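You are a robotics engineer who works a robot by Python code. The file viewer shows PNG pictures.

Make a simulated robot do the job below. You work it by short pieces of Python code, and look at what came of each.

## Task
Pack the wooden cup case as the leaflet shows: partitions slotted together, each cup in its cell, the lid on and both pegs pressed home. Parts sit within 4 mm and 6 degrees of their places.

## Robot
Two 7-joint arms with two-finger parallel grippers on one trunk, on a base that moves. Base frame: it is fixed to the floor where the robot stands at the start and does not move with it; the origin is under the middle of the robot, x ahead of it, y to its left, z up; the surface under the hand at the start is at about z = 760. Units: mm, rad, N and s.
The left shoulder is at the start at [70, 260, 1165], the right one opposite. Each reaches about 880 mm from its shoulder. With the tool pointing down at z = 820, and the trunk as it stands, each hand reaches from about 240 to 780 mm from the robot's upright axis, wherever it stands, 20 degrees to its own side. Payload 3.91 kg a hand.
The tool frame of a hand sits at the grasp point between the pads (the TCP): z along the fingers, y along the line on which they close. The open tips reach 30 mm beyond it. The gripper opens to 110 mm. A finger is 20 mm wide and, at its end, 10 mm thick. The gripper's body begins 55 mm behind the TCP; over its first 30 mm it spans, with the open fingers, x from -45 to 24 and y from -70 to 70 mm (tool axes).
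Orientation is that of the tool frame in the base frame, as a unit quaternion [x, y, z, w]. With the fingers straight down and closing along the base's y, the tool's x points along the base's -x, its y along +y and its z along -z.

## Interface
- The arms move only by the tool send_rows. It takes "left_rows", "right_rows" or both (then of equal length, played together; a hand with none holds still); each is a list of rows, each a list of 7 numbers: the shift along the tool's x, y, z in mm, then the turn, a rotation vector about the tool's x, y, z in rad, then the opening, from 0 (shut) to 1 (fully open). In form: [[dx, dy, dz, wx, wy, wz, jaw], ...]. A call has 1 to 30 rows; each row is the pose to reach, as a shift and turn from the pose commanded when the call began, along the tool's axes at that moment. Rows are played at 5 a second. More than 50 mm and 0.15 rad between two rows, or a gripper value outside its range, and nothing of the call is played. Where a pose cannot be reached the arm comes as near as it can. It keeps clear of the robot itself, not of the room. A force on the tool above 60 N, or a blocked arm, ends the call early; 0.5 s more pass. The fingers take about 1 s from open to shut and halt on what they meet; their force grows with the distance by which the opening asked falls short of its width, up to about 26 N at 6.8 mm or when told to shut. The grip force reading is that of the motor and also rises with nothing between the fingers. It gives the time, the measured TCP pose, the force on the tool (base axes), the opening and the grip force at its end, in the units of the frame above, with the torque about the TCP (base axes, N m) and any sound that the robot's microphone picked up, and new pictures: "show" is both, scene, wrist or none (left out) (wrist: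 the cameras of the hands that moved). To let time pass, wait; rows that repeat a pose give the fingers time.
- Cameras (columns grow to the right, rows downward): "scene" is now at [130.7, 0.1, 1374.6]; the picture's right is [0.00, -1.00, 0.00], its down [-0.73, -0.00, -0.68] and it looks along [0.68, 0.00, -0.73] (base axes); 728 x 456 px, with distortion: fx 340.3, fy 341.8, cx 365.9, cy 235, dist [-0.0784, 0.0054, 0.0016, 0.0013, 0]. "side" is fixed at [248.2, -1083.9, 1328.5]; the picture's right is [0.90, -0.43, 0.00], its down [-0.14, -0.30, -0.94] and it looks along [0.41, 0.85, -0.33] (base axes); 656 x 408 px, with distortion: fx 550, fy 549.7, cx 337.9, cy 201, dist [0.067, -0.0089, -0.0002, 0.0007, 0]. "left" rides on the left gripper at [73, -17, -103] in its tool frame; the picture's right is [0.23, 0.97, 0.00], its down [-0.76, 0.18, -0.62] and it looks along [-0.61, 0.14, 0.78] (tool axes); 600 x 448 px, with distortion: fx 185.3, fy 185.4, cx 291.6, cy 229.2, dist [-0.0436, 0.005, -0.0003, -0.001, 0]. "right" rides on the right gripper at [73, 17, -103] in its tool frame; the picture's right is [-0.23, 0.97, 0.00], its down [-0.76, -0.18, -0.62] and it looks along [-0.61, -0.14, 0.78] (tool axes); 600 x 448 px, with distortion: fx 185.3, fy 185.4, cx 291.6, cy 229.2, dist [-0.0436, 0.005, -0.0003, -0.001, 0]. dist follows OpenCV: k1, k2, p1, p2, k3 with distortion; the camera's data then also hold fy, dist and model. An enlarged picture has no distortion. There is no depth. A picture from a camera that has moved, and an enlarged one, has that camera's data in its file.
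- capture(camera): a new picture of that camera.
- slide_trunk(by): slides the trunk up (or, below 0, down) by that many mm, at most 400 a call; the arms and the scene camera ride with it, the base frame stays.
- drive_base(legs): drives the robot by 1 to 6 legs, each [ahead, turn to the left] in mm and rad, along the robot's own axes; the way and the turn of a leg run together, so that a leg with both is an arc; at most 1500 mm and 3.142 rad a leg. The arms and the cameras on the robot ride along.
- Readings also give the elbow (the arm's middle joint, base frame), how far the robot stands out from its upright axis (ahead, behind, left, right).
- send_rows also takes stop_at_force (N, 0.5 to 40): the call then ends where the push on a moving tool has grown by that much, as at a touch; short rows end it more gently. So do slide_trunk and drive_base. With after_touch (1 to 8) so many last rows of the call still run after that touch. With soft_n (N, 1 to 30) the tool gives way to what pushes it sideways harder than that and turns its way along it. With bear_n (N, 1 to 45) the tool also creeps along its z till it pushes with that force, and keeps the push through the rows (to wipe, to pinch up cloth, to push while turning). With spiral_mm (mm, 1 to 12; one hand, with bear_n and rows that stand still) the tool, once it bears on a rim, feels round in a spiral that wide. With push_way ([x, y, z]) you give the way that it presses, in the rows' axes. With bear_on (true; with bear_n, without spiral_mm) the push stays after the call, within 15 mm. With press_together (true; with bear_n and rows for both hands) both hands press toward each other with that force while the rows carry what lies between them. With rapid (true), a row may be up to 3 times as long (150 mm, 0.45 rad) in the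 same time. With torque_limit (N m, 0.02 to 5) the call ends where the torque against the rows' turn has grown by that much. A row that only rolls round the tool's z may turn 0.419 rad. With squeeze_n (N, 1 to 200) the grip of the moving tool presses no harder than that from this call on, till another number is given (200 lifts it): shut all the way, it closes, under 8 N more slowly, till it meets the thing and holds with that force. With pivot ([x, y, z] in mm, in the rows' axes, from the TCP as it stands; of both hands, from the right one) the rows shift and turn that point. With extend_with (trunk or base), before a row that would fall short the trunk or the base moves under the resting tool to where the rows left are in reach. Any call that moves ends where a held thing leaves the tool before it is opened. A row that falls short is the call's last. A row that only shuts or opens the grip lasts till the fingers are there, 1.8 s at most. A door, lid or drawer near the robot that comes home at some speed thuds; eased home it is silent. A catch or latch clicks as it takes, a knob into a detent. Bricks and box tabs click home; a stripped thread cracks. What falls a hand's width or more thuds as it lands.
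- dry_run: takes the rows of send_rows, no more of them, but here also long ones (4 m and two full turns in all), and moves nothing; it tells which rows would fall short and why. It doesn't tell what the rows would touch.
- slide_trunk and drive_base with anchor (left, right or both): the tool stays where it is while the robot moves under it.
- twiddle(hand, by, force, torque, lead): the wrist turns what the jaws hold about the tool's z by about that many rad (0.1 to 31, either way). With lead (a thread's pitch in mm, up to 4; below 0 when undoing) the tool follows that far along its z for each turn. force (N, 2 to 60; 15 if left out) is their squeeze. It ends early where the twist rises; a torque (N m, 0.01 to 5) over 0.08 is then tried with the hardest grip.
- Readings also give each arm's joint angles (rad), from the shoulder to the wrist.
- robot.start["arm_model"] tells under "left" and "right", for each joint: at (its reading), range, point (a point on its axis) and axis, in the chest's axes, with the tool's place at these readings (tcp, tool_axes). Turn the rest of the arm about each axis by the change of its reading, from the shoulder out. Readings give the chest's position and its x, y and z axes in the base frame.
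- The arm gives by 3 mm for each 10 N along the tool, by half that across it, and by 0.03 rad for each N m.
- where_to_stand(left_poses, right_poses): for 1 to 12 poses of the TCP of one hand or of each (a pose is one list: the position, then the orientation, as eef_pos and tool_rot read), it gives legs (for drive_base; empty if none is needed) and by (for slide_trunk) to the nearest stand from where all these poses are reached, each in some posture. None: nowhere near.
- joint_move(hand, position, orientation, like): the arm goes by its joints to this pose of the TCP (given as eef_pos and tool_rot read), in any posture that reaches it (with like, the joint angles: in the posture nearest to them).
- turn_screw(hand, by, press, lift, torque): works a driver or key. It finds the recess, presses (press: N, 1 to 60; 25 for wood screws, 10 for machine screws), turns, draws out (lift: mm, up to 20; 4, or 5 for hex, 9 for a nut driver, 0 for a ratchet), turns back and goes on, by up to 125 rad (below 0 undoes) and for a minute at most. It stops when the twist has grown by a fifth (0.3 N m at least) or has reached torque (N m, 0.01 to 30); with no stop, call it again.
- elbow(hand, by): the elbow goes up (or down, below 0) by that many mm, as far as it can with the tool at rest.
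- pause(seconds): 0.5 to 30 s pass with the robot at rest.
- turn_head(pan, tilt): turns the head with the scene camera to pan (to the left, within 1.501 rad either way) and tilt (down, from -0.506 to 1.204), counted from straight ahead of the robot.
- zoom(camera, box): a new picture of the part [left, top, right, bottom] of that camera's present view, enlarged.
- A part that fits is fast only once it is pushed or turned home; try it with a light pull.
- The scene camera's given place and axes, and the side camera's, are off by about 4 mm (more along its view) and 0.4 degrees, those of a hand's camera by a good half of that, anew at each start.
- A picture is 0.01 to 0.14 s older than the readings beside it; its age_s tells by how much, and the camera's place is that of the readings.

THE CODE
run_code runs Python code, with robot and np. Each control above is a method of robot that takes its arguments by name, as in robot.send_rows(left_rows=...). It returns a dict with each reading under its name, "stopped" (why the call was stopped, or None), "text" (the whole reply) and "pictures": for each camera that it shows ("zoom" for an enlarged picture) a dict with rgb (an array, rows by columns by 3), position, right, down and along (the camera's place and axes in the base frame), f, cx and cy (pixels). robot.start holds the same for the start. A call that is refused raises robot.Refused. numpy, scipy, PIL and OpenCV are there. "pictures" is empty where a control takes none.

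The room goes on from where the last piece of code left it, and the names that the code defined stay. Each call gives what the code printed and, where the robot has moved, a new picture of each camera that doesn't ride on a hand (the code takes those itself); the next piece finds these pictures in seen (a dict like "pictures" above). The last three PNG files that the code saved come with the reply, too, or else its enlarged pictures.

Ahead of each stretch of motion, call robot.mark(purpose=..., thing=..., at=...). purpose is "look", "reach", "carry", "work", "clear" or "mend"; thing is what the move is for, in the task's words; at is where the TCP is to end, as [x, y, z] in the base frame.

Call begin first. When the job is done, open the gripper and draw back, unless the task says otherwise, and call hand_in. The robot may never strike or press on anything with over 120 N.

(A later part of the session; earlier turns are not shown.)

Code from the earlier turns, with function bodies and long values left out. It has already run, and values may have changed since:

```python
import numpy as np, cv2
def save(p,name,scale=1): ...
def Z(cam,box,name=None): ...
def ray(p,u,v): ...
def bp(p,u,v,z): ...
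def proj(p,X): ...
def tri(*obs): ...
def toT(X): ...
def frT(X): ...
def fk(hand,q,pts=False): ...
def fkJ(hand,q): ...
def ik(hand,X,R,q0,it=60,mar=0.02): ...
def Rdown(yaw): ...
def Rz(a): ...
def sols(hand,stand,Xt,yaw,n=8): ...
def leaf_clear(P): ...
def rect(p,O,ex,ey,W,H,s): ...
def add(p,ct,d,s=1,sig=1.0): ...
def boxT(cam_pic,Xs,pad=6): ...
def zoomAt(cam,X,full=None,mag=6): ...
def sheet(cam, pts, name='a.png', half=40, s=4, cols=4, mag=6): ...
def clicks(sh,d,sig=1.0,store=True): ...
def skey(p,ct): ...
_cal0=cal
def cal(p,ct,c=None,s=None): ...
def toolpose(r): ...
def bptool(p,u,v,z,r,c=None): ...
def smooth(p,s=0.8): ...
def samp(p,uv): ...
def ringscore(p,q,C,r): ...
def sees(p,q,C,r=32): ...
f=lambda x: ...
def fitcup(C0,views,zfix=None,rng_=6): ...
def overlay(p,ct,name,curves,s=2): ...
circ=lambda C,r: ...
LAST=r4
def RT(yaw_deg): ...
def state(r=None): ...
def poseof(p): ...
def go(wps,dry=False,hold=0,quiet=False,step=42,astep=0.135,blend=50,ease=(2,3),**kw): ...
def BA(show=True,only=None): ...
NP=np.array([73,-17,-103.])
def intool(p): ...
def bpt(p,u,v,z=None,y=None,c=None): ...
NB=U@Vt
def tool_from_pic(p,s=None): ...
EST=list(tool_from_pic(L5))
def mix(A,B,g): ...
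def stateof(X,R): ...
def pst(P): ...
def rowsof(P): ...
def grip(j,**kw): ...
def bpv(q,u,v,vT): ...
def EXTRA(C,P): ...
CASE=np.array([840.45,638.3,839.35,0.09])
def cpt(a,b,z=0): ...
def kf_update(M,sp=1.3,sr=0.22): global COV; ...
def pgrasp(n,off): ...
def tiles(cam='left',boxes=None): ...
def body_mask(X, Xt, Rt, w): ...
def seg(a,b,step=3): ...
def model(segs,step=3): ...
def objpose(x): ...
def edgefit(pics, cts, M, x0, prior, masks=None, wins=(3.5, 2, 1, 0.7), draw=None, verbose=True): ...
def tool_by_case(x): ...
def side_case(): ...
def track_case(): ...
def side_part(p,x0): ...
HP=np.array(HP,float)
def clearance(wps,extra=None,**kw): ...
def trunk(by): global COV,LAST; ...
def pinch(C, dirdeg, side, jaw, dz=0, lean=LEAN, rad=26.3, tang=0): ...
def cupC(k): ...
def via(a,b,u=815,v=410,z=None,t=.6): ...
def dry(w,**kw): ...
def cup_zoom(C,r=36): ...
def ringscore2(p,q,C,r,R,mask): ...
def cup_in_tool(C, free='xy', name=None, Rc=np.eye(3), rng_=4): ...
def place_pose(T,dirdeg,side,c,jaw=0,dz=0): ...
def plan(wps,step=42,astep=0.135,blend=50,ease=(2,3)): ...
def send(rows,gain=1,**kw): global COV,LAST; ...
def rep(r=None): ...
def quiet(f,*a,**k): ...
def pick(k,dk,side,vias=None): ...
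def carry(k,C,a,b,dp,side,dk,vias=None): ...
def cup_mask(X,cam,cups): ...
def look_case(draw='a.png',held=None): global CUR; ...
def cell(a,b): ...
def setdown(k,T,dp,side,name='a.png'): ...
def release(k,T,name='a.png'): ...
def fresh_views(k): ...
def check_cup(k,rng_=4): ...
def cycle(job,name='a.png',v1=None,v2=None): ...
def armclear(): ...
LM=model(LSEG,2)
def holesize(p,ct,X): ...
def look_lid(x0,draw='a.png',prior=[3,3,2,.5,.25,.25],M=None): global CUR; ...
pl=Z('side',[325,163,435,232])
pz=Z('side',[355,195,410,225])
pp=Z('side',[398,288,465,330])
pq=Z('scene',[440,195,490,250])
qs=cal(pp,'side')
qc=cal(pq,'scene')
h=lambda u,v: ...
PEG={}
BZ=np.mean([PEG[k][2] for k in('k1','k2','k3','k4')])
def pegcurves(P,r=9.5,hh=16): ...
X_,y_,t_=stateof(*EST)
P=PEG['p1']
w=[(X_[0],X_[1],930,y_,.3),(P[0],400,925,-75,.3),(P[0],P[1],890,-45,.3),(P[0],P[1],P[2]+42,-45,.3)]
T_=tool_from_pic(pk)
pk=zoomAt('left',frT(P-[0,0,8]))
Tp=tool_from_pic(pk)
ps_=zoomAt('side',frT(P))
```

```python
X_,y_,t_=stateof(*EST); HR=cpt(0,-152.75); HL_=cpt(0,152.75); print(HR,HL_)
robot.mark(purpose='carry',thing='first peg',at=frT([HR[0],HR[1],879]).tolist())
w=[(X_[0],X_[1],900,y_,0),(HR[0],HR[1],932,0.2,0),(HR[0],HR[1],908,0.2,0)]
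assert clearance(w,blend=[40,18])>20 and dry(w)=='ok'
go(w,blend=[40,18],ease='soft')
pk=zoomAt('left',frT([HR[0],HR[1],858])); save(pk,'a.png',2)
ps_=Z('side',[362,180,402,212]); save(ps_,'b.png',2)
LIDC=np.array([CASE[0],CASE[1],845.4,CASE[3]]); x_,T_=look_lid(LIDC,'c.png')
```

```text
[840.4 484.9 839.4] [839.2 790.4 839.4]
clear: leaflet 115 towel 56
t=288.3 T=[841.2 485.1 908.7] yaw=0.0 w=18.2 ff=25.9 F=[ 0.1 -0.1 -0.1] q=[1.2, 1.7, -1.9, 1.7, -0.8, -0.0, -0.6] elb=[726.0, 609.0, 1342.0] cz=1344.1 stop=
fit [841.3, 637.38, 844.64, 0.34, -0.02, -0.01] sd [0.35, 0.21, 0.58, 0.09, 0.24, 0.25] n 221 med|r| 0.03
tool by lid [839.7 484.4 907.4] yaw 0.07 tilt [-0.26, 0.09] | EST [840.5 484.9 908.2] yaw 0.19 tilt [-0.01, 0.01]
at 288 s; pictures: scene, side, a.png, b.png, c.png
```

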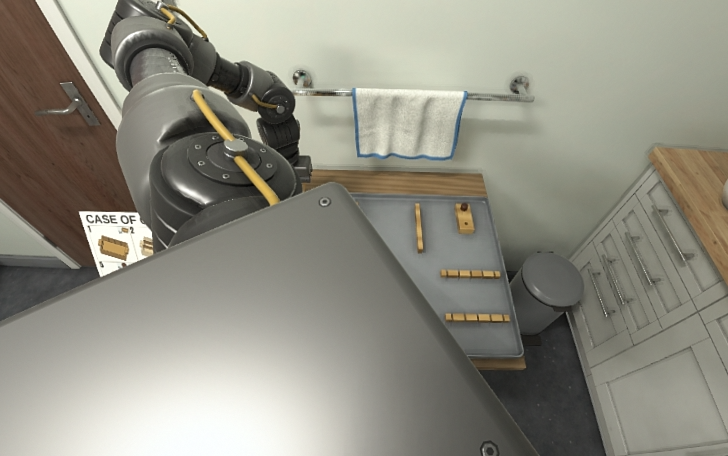

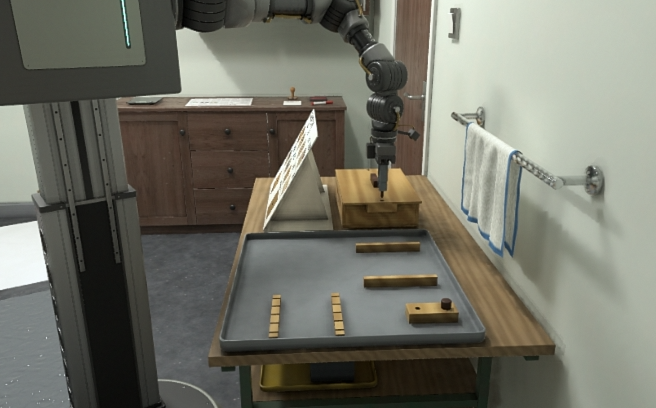

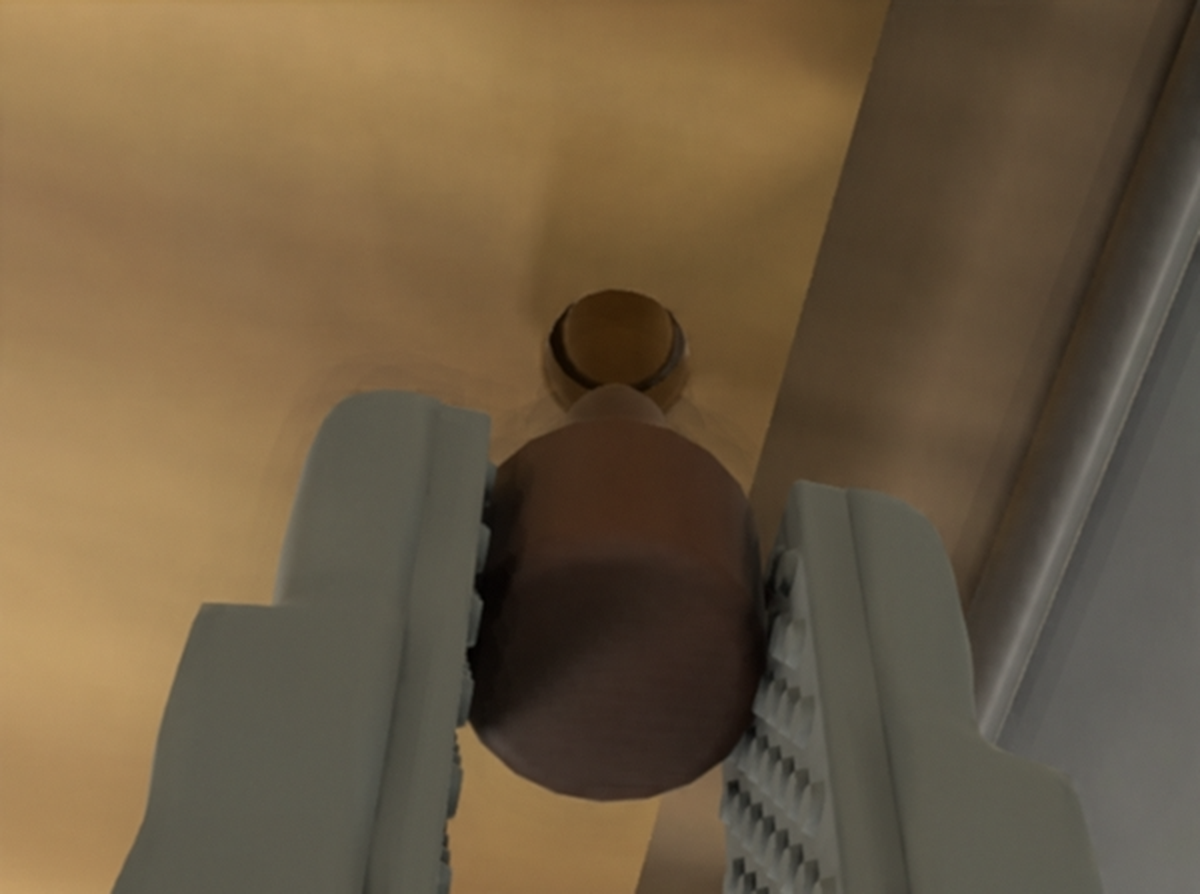

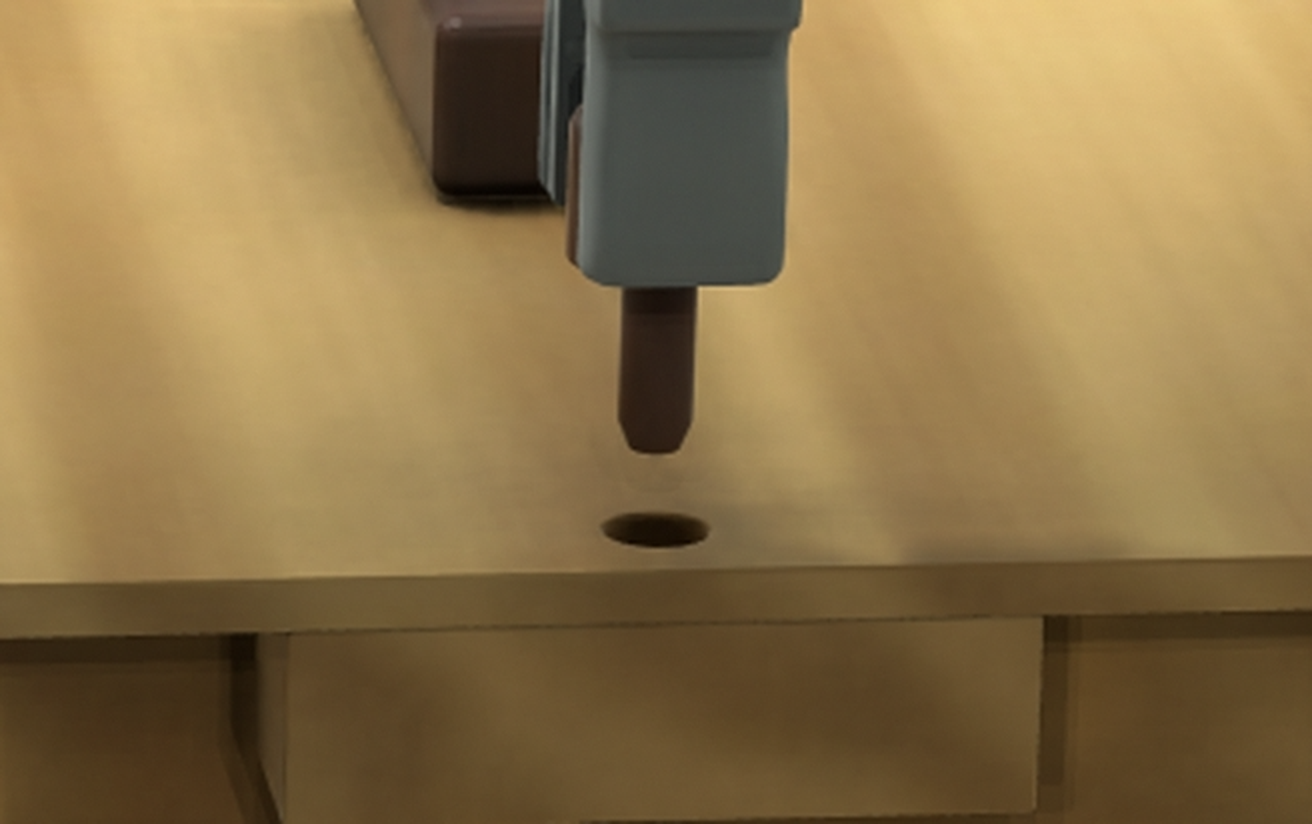

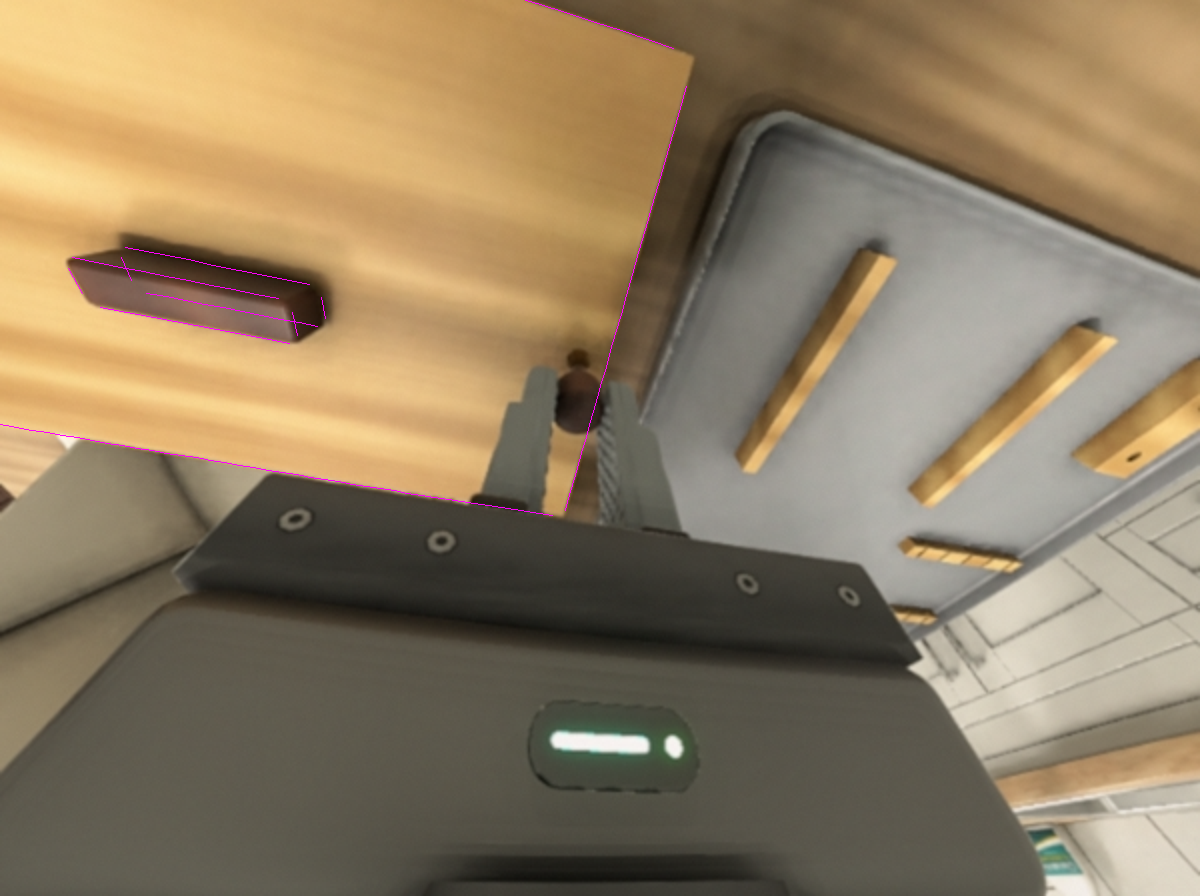

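```python
X_,y_,t_=stateof(*EST)
robot.mark(purpose='work',thing='first peg',at=frT([X_[0],X_[1],878]).tolist())
go([(X_[0]+0.1,X_[1],876.0,y_,0)],step=3.5,ease=(1,1),stop_at_force=22,hold=2)
print([l for l in LAST['text'].split('\n') if 'sound' in l.lower() or 'click' in l.lower()])
pk=zoomAt('left',frT([HR[0],HR[1],853])); save(pk,'a.png',2)
ps_=Z('side',[362,180,402,212]); save(ps_,'b.png',2)
```

```text
t=291.0 T=[841.6 484.9 878.1] yaw=0.1 w=18.2 ff=25.8 F=[-0.5  1.   7.1] q=[1.1, 1.6, -2.0, 1.6, -0.7, -0.0, -0.6] elb=[737.0, 591.0, 1327.0] cz=1342.9 stop=
    heard: snap
[]
at 291 s; pictures: scene, side, a.png, b.png
```

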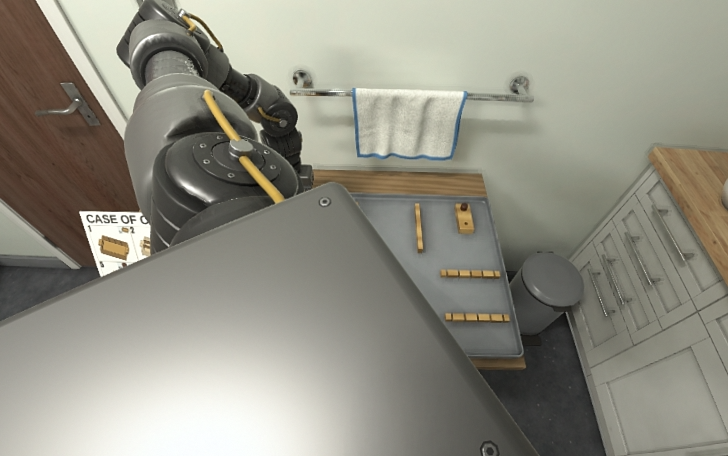

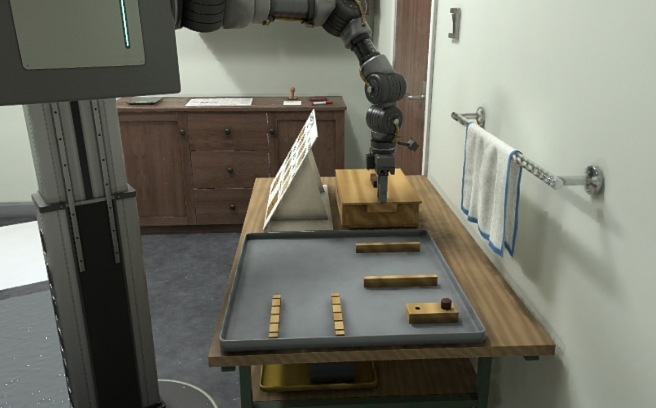

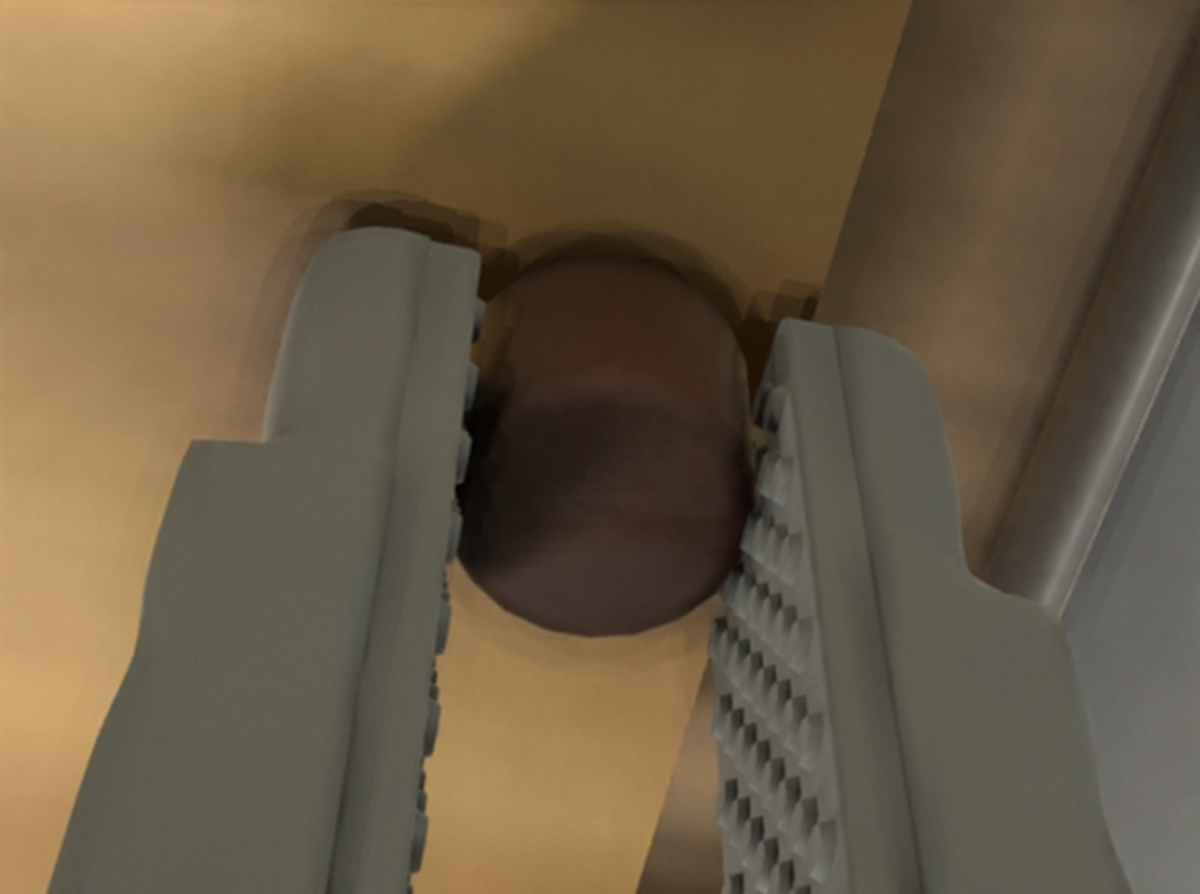

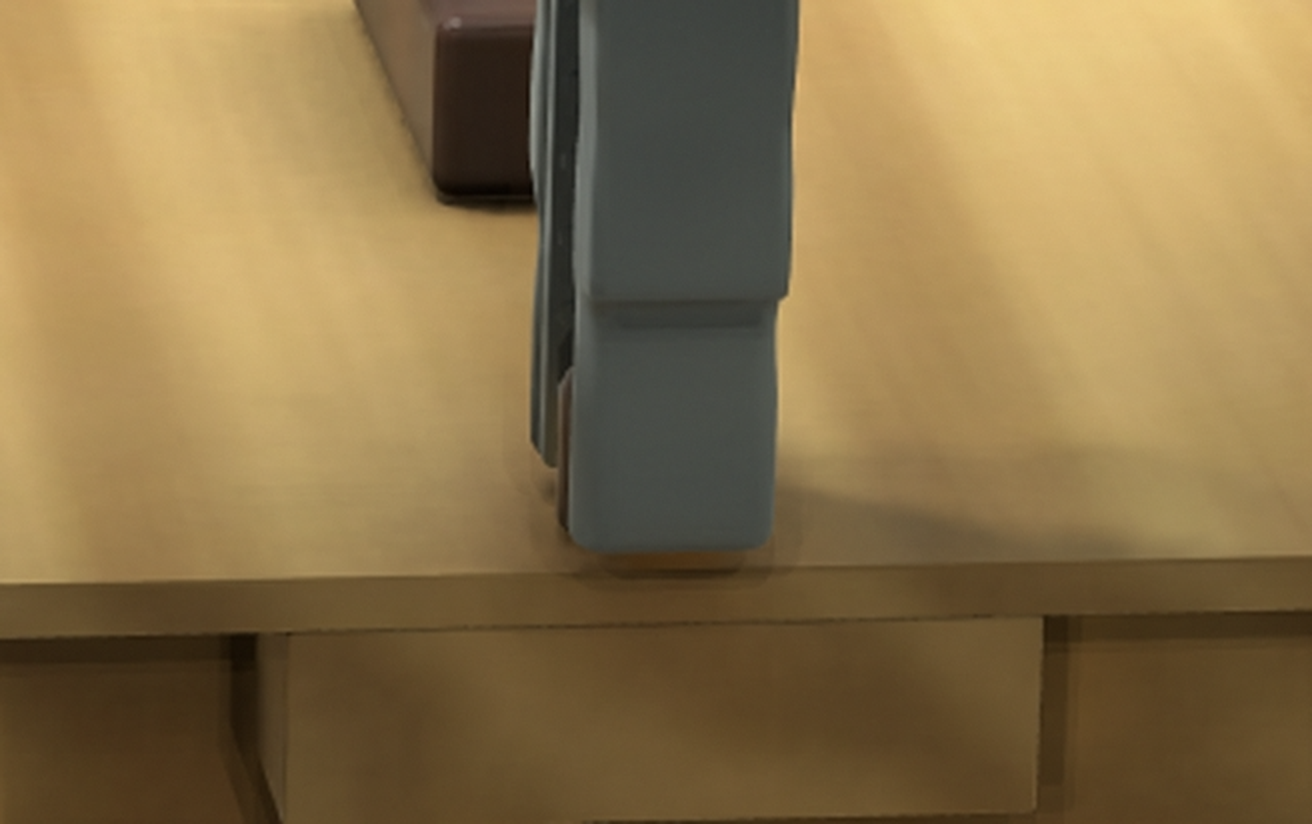

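```python
robot.mark(purpose='work',thing='first peg',at=LAST['left_eef_pos'])
send([[0,0,-2,0,0,0,0],[0,0,-3.8,0,0,0,0],[0,0,-3.8,0,0,0,0],[0,0,-3.8,0,0,0,0]]); rep()
ps_=Z('side',[362,180,402,212]); save(ps_,'b.png',2)
```

```text
t=291.9 T=[841.8 484.9 878.1] yaw=0.0 w=18.2 ff=25.8 F=[-0.2 -0.4 -2.4] q=[1.1, 1.6, -2.0, 1.6, -0.7, -0.0, -0.6] elb=[737.0, 591.0, 1327.0] cz=1343.7 stop=
at 292 s; pictures: scene, side, b.png
```

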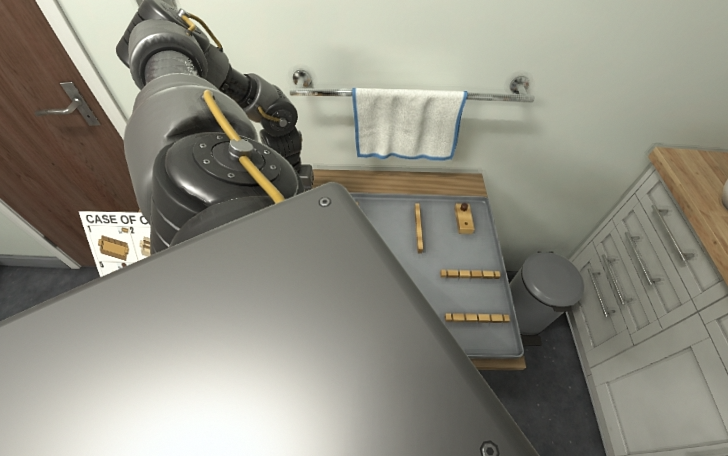

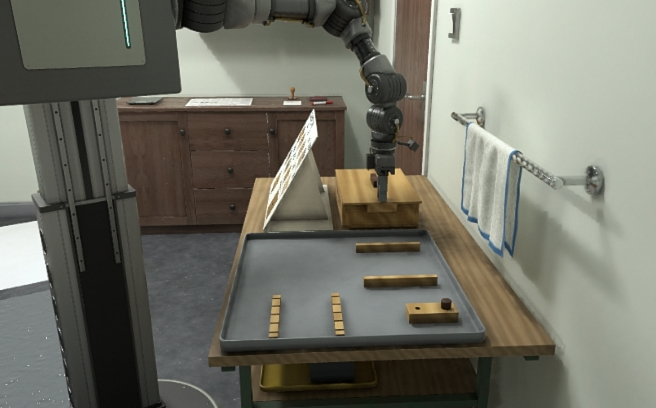

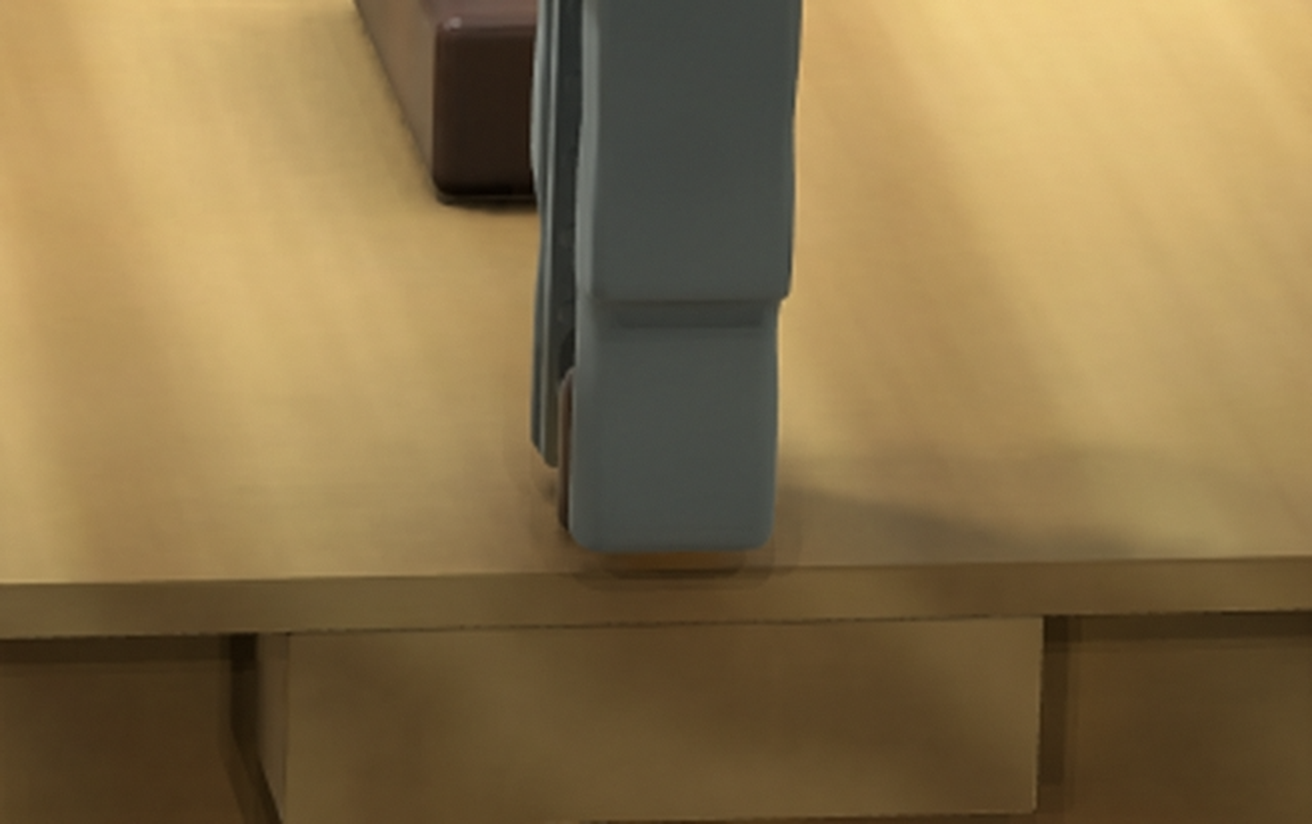

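```python
import inspect
print(PEG, HL_, HR, LIDC, BZ)
print(stateof(*EST))
```

```text
{'p1': array([845.8,  12.8, 802.6]), 'p2': array([900.9,  12.8, 802.6]), 'k1': array([826.2,  -7.4, 786.7]), 'k2': array([921. ,  -7.5, 787. ]), 'k3': array([826.3,  32.3, 786.7]), 'k4': array([921.1,  32.4, 786.8])} [839.2 790.4 839.4] [840.4 484.9 839.4] [839.8 637.7 845.4   0.2] 786.8183847078003
(array([840.8, 484.9, 879.4]), np.float64(0.1831166903414885), array([-0., -0.]))
at 292 s; pictures: none, as the robot has not moved
```

```python
p=Z('side',[398,288,465,330])
overlay(p,'side','a.png',pegcurves(PEG['p2'],10)+pegcurves(PEG['p1'],10),s=2)
full=robot.capture(camera='side')['pictures']['side']; save(full,'b.png',2)
rep()
for zz in [900,880,860,820]:
    w=[(840.8,484.9,925,0.2,0.3),(880,150,930,-35,0.3),(900.9,12.8,zz+20,-45,0.3),(900.9,12.8,zz,-45,0.3)]
    print(zz,dry(w)); clearance(w)
```

```text
t=291.9 T=[841.8 484.9 878.1] yaw=0.0 w=18.2 ff=25.8 F=[-0.2 -0.4 -2.4] q=[1.1, 1.6, -2.0, 1.6, -0.7, -0.0, -0.6] elb=[737.0, 591.0, 1327.0] cz=1343.7 stop=
900 ok
clear: leaflet 113 towel 11
880 row 16 (row 16: joint 3 at its end (1 is at the shoulder); short by 10.0 mm and 0.0 rad; another posture of th
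clear: leaflet 113 towel 11
860 row 15, 16 (row 15: joint 3 at its end (1 is at the shoulder); short by 10.0 mm and 0.017 rad; another posture
clear: leaflet 113 towel 11
820 row 14, 15, 16 (row 14: joint 3 at its end (1 is at the shoulder); short by 10.0 mm and 0.017 rad; the last po
clear: leaflet 113 towel 11
at 292 s; pictures: scene, side, a.png, b.png
```

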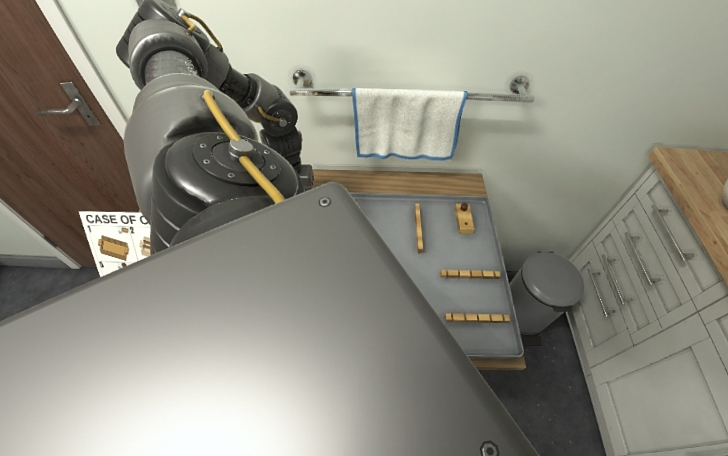

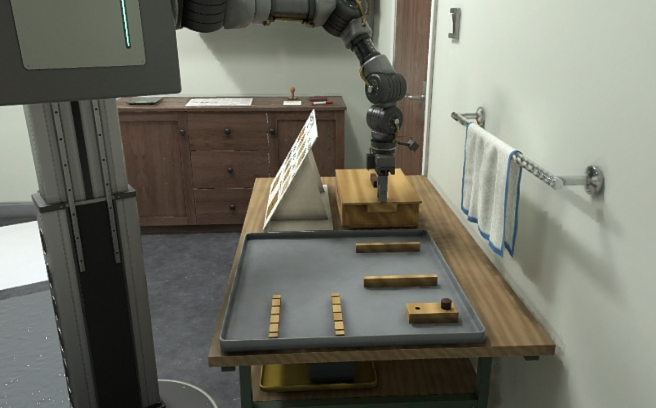

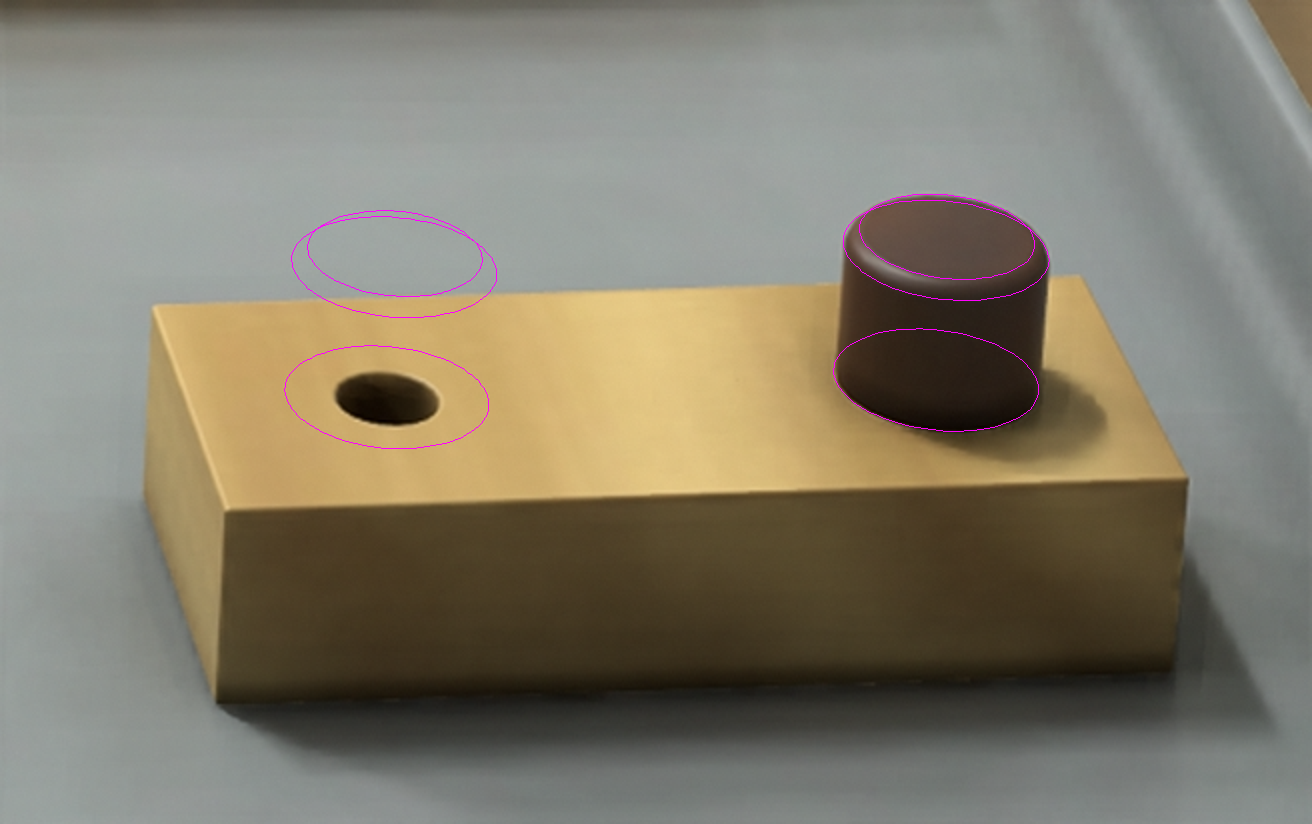

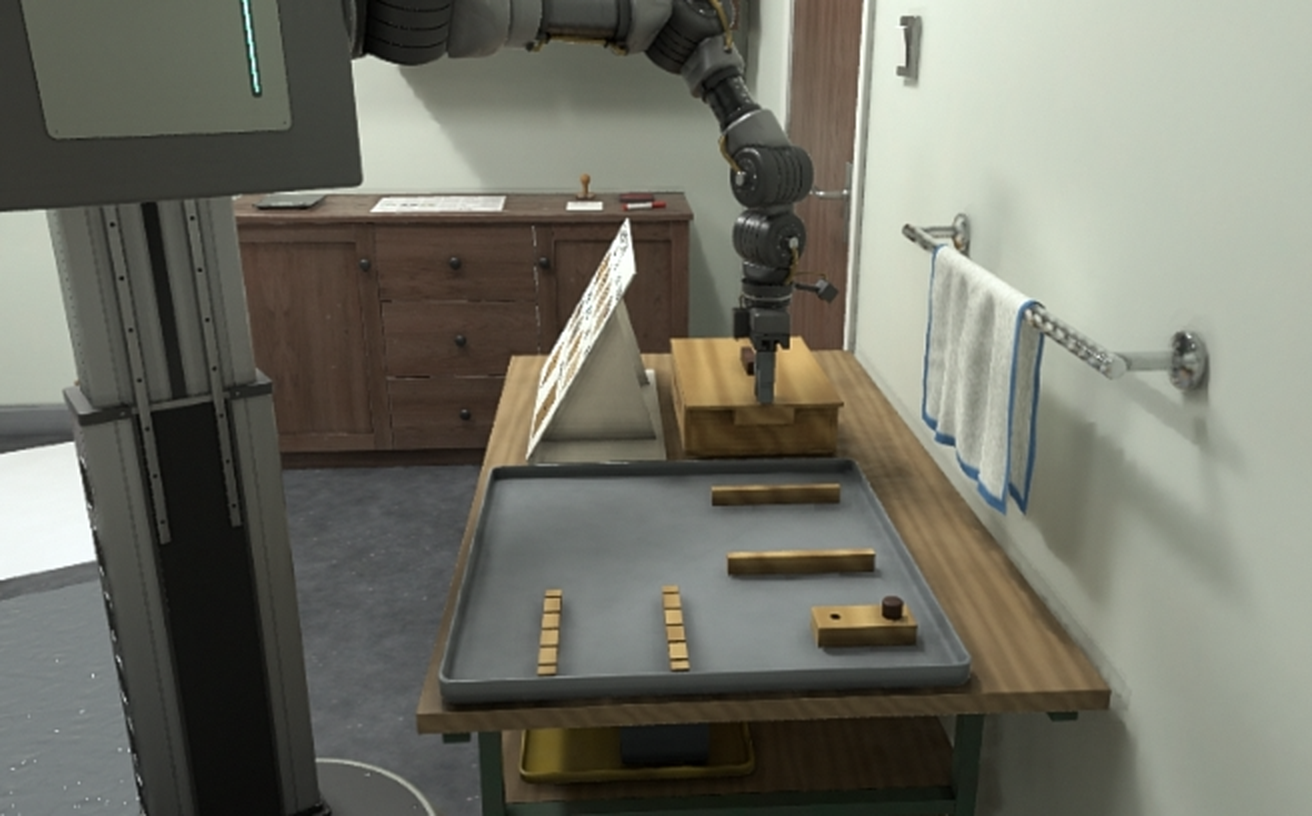

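```python
for yw in [-45,-55,-60]:
    w=[(840.8,484.9,925,0.2,0.3),(865,200,925,yw*0.8,0.3),(900.9,12.8,905,yw,0.3)]
    print(yw,dry(w,blend=[35,80])); clearance(w,blend=[35,80])
print(HP[np.argsort(-HP[:,0])[:5]])
```

```text
-45 ok
clear: leaflet 113 towel 11
-55 ok
clear: leaflet 113 towel 19
-60 ok
clear: leaflet 113 towel 24
[[  80.  -17. -108.   28.]
 [  24.  -75.  -55.    4.]
 [  24.    0.  -55.    4.]
 [  24.  -75. -120.    4.]
 [  24.    0. -120.    4.]]
at 292 s; pictures: scene, side
```

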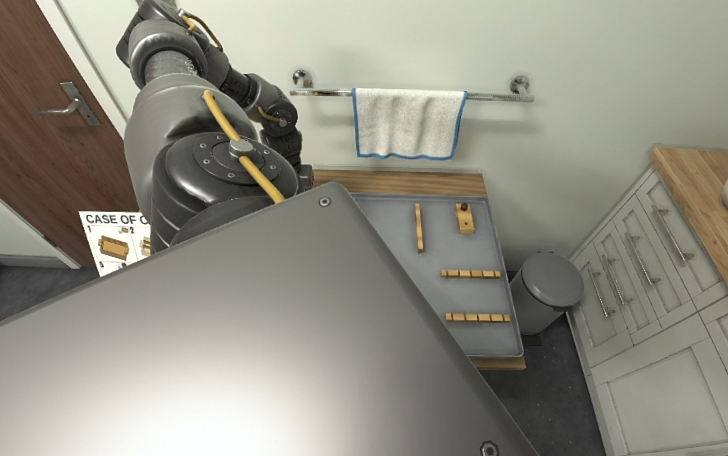

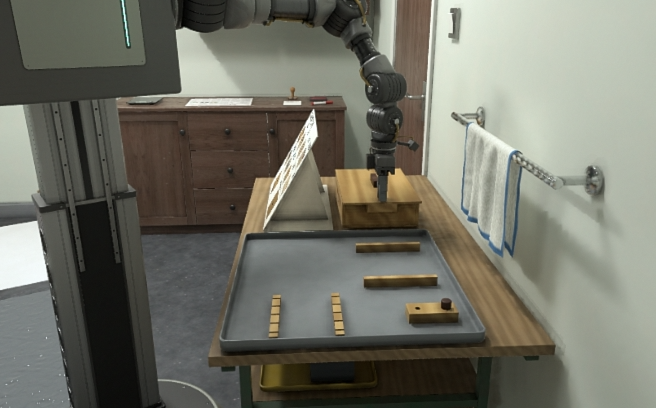

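```python
robot.mark(purpose='clear',thing='first peg',at=frT([840.8,484.9,925]).tolist())
grip(0.3)
robot.mark(purpose='reach',thing='second peg',at=frT([900.9,12.8,820]).tolist())
w=[(840.8,484.9,928,0.2,0.3),(865,200,928,-48,0.3),(900.9,12.8,905,-60,0.3)]
r=go(w,blend=[22,80])
print(pst(EST))
pl=zoomAt('left',frT(PEG['p2']-[0,0,8]))
overlay(pl,'left','a.png',pegcurves(PEG['p2'],10),s=2)
full=robot.capture(camera='side')['pictures']['side']
ps=zoomAt('side',frT([840,485,855]),full); save(ps,'b.png',2)
```

```text
t=292.5 T=[840.8 483.9 879.9] yaw=0.0 w=33.2 ff=0.1 F=[0.3 0.4 0.1] q=[1.1, 1.6, -2.0, 1.6, -0.7, -0.0, -0.6] elb=[740.0, 593.0, 1329.0] cz=1343.8 stop=
t=296.0 T=[903.4  13.3 904.7] yaw=-60.2 w=33.2 ff=0.0 F=[ 0.3  0.3 -0.6] q=[1.3, 0.3, -2.6, 0.3, -0.8, 0.9, -1.1] elb=[686.0, 155.0, 1228.0] cz=1344.2 stop=
[901.3  12.9 904.9] yaw -60.00 tilt [-0.01, 0.0]
at 296 s; pictures: scene, side, a.png, b.png
```

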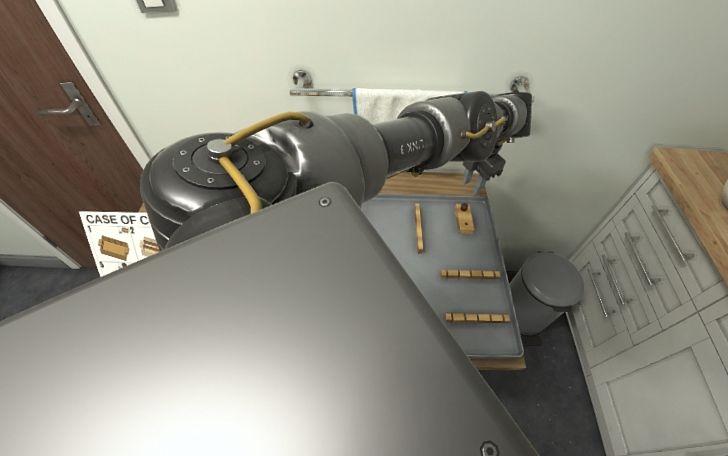

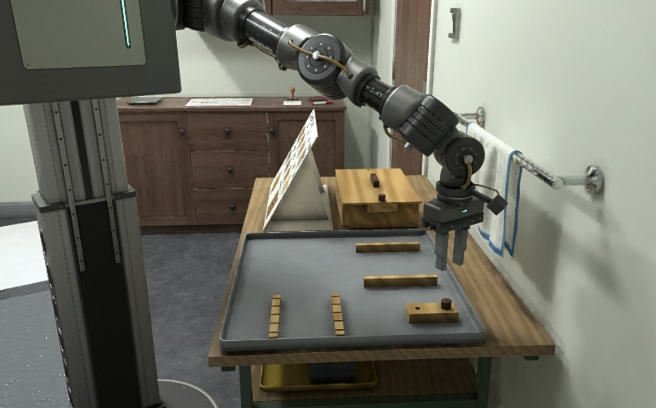

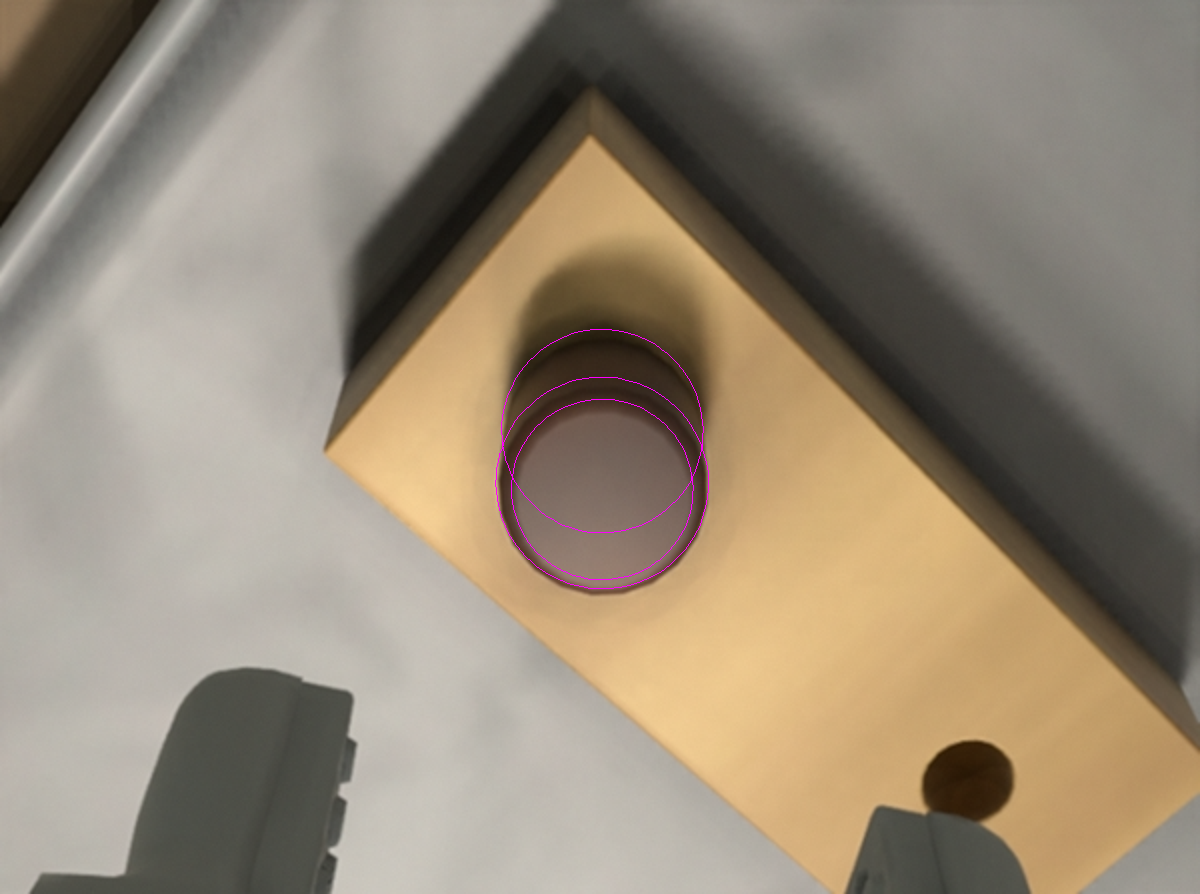

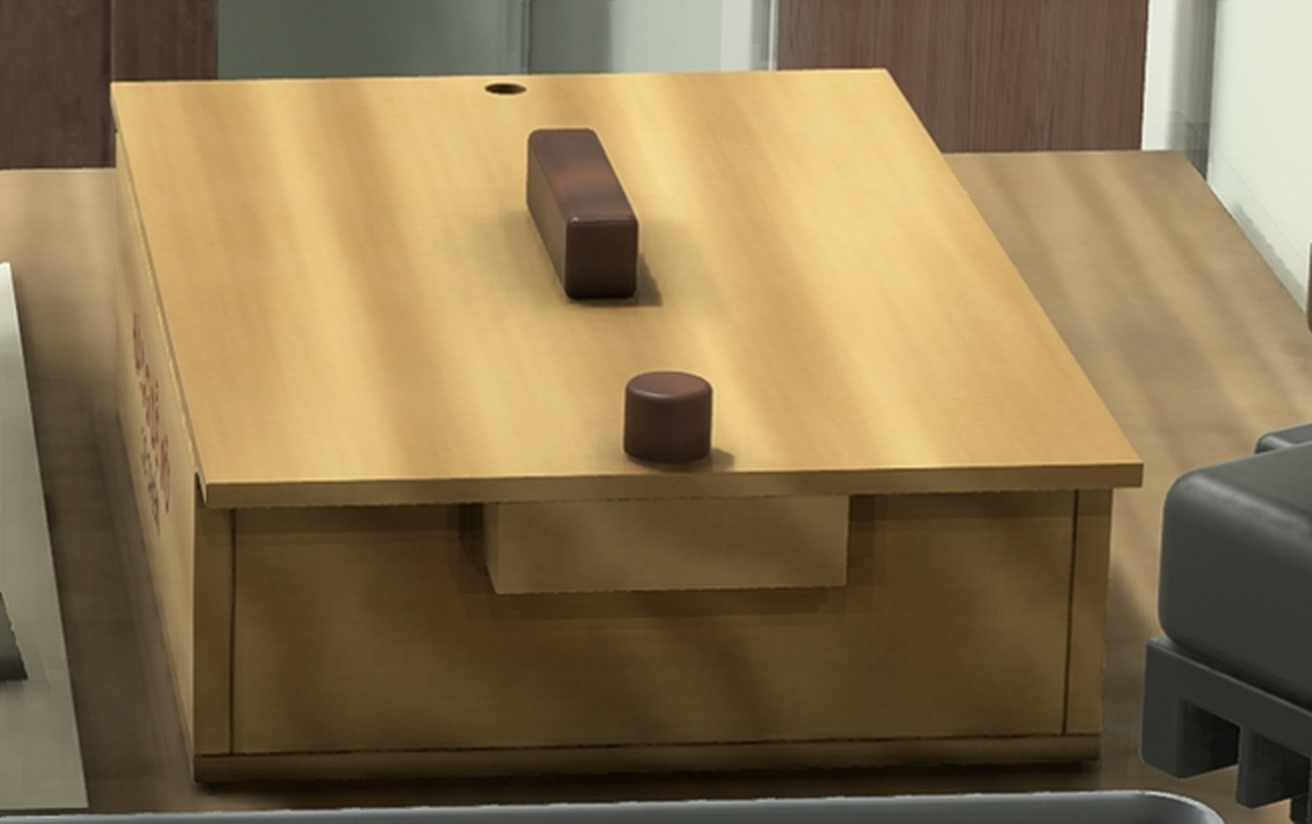

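```python
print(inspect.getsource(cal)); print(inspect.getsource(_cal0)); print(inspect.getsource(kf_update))
q=cal(pl,'left'); B=np.array([q['right'],q['down'],q['along']]).T; R=B@NB.T; X=q['position']-R@NP
print('cal tool',stateof(X,R)); print('EST',stateof(*EST)); print('pic',stateof(*tool_from_pic(pl)))
full=robot.capture(camera='side')['pictures']['side']
ps=zoomAt('side',frT([901,13,870]),full)
X,R=EST
cur=[]
for sy in (-1,1):
    y0=sy*16.6; y1=sy*26.6
    cur.append(np.array([X+R@np.array(a) for a in [(-10,y0,30),(10,y0,30),(10,y1,30),(-10,y1,30),(-10,y0,30)]]))
overlay(ps,'side','a.png',cur,s=2)
```

```text
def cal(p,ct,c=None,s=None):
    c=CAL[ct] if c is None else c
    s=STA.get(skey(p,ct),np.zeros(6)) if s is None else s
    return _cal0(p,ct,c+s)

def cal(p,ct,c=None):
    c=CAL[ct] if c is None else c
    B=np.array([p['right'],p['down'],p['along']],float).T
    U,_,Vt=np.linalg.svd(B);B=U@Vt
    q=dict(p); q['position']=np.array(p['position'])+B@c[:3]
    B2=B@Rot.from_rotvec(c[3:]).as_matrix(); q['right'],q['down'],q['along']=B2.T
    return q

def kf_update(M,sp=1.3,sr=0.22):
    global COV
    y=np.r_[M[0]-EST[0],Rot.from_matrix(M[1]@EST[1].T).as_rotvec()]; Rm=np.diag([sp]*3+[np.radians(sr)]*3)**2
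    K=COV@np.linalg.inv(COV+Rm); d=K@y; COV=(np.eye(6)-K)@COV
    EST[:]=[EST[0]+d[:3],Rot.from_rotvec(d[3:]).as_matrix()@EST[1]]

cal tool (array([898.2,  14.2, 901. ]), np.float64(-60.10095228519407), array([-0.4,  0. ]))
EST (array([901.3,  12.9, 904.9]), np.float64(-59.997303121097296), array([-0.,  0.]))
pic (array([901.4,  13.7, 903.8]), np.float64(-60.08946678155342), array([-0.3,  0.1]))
at 296 s; pictures: a.png
```

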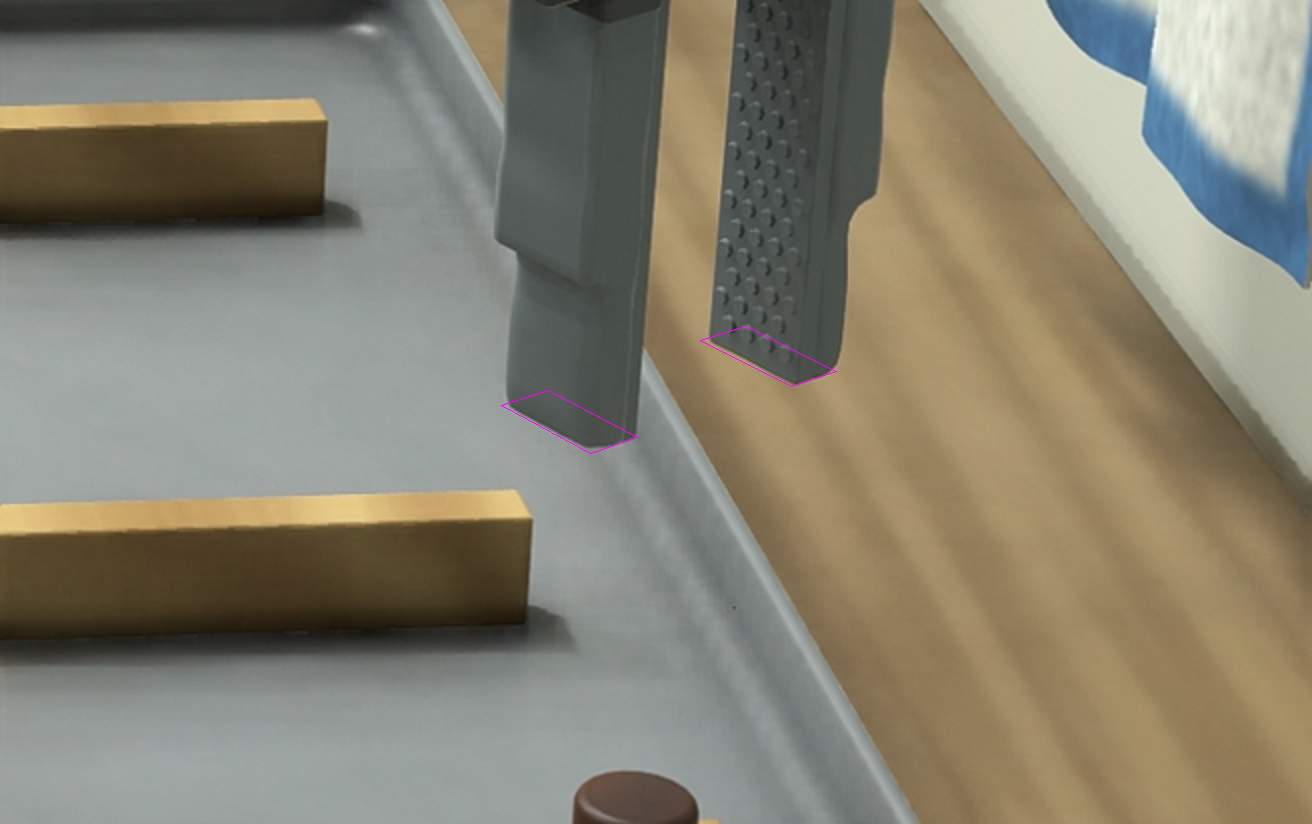

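```python
trunk(-84.5)
pl=zoomAt('left',frT(PEG['p2']-[0,0,8]))
overlay(pl,'left','a.png',pegcurves(PEG['p2'],10),s=2)
full=robot.capture(camera='side')['pictures']['side']
ps=zoomAt('side',frT([901,13,805]),full)
X,R=EST
cur=[]
for sy in (-1,1):
    y0=sy*16.6; y1=sy*26.6
    cur.append(np.array([X+R@np.array(a) for a in [(-10,y0,30),(10,y0,30),(10,y1,30),(-10,y1,30),(-10,y0,30)]]))
overlay(ps,'side','b.png',cur+pegcurves(PEG['p2'],10),s=2)
```

```text
t=297.6 T=[902.   13.2 820.4] yaw=-60.1 w=33.2 ff=0.0 F=[0.5 0.1 0.8] q=[1.3, 0.3, -2.6, 0.3, -0.8, 0.9, -1.2] elb=[687.0, 157.0, 1143.0] cz=1259.6 stop=
EST [901.5  12.9 820.4] yaw -60.00 tilt [-0.02, 0.01]
at 298 s; pictures: scene, side, a.png, b.png
```

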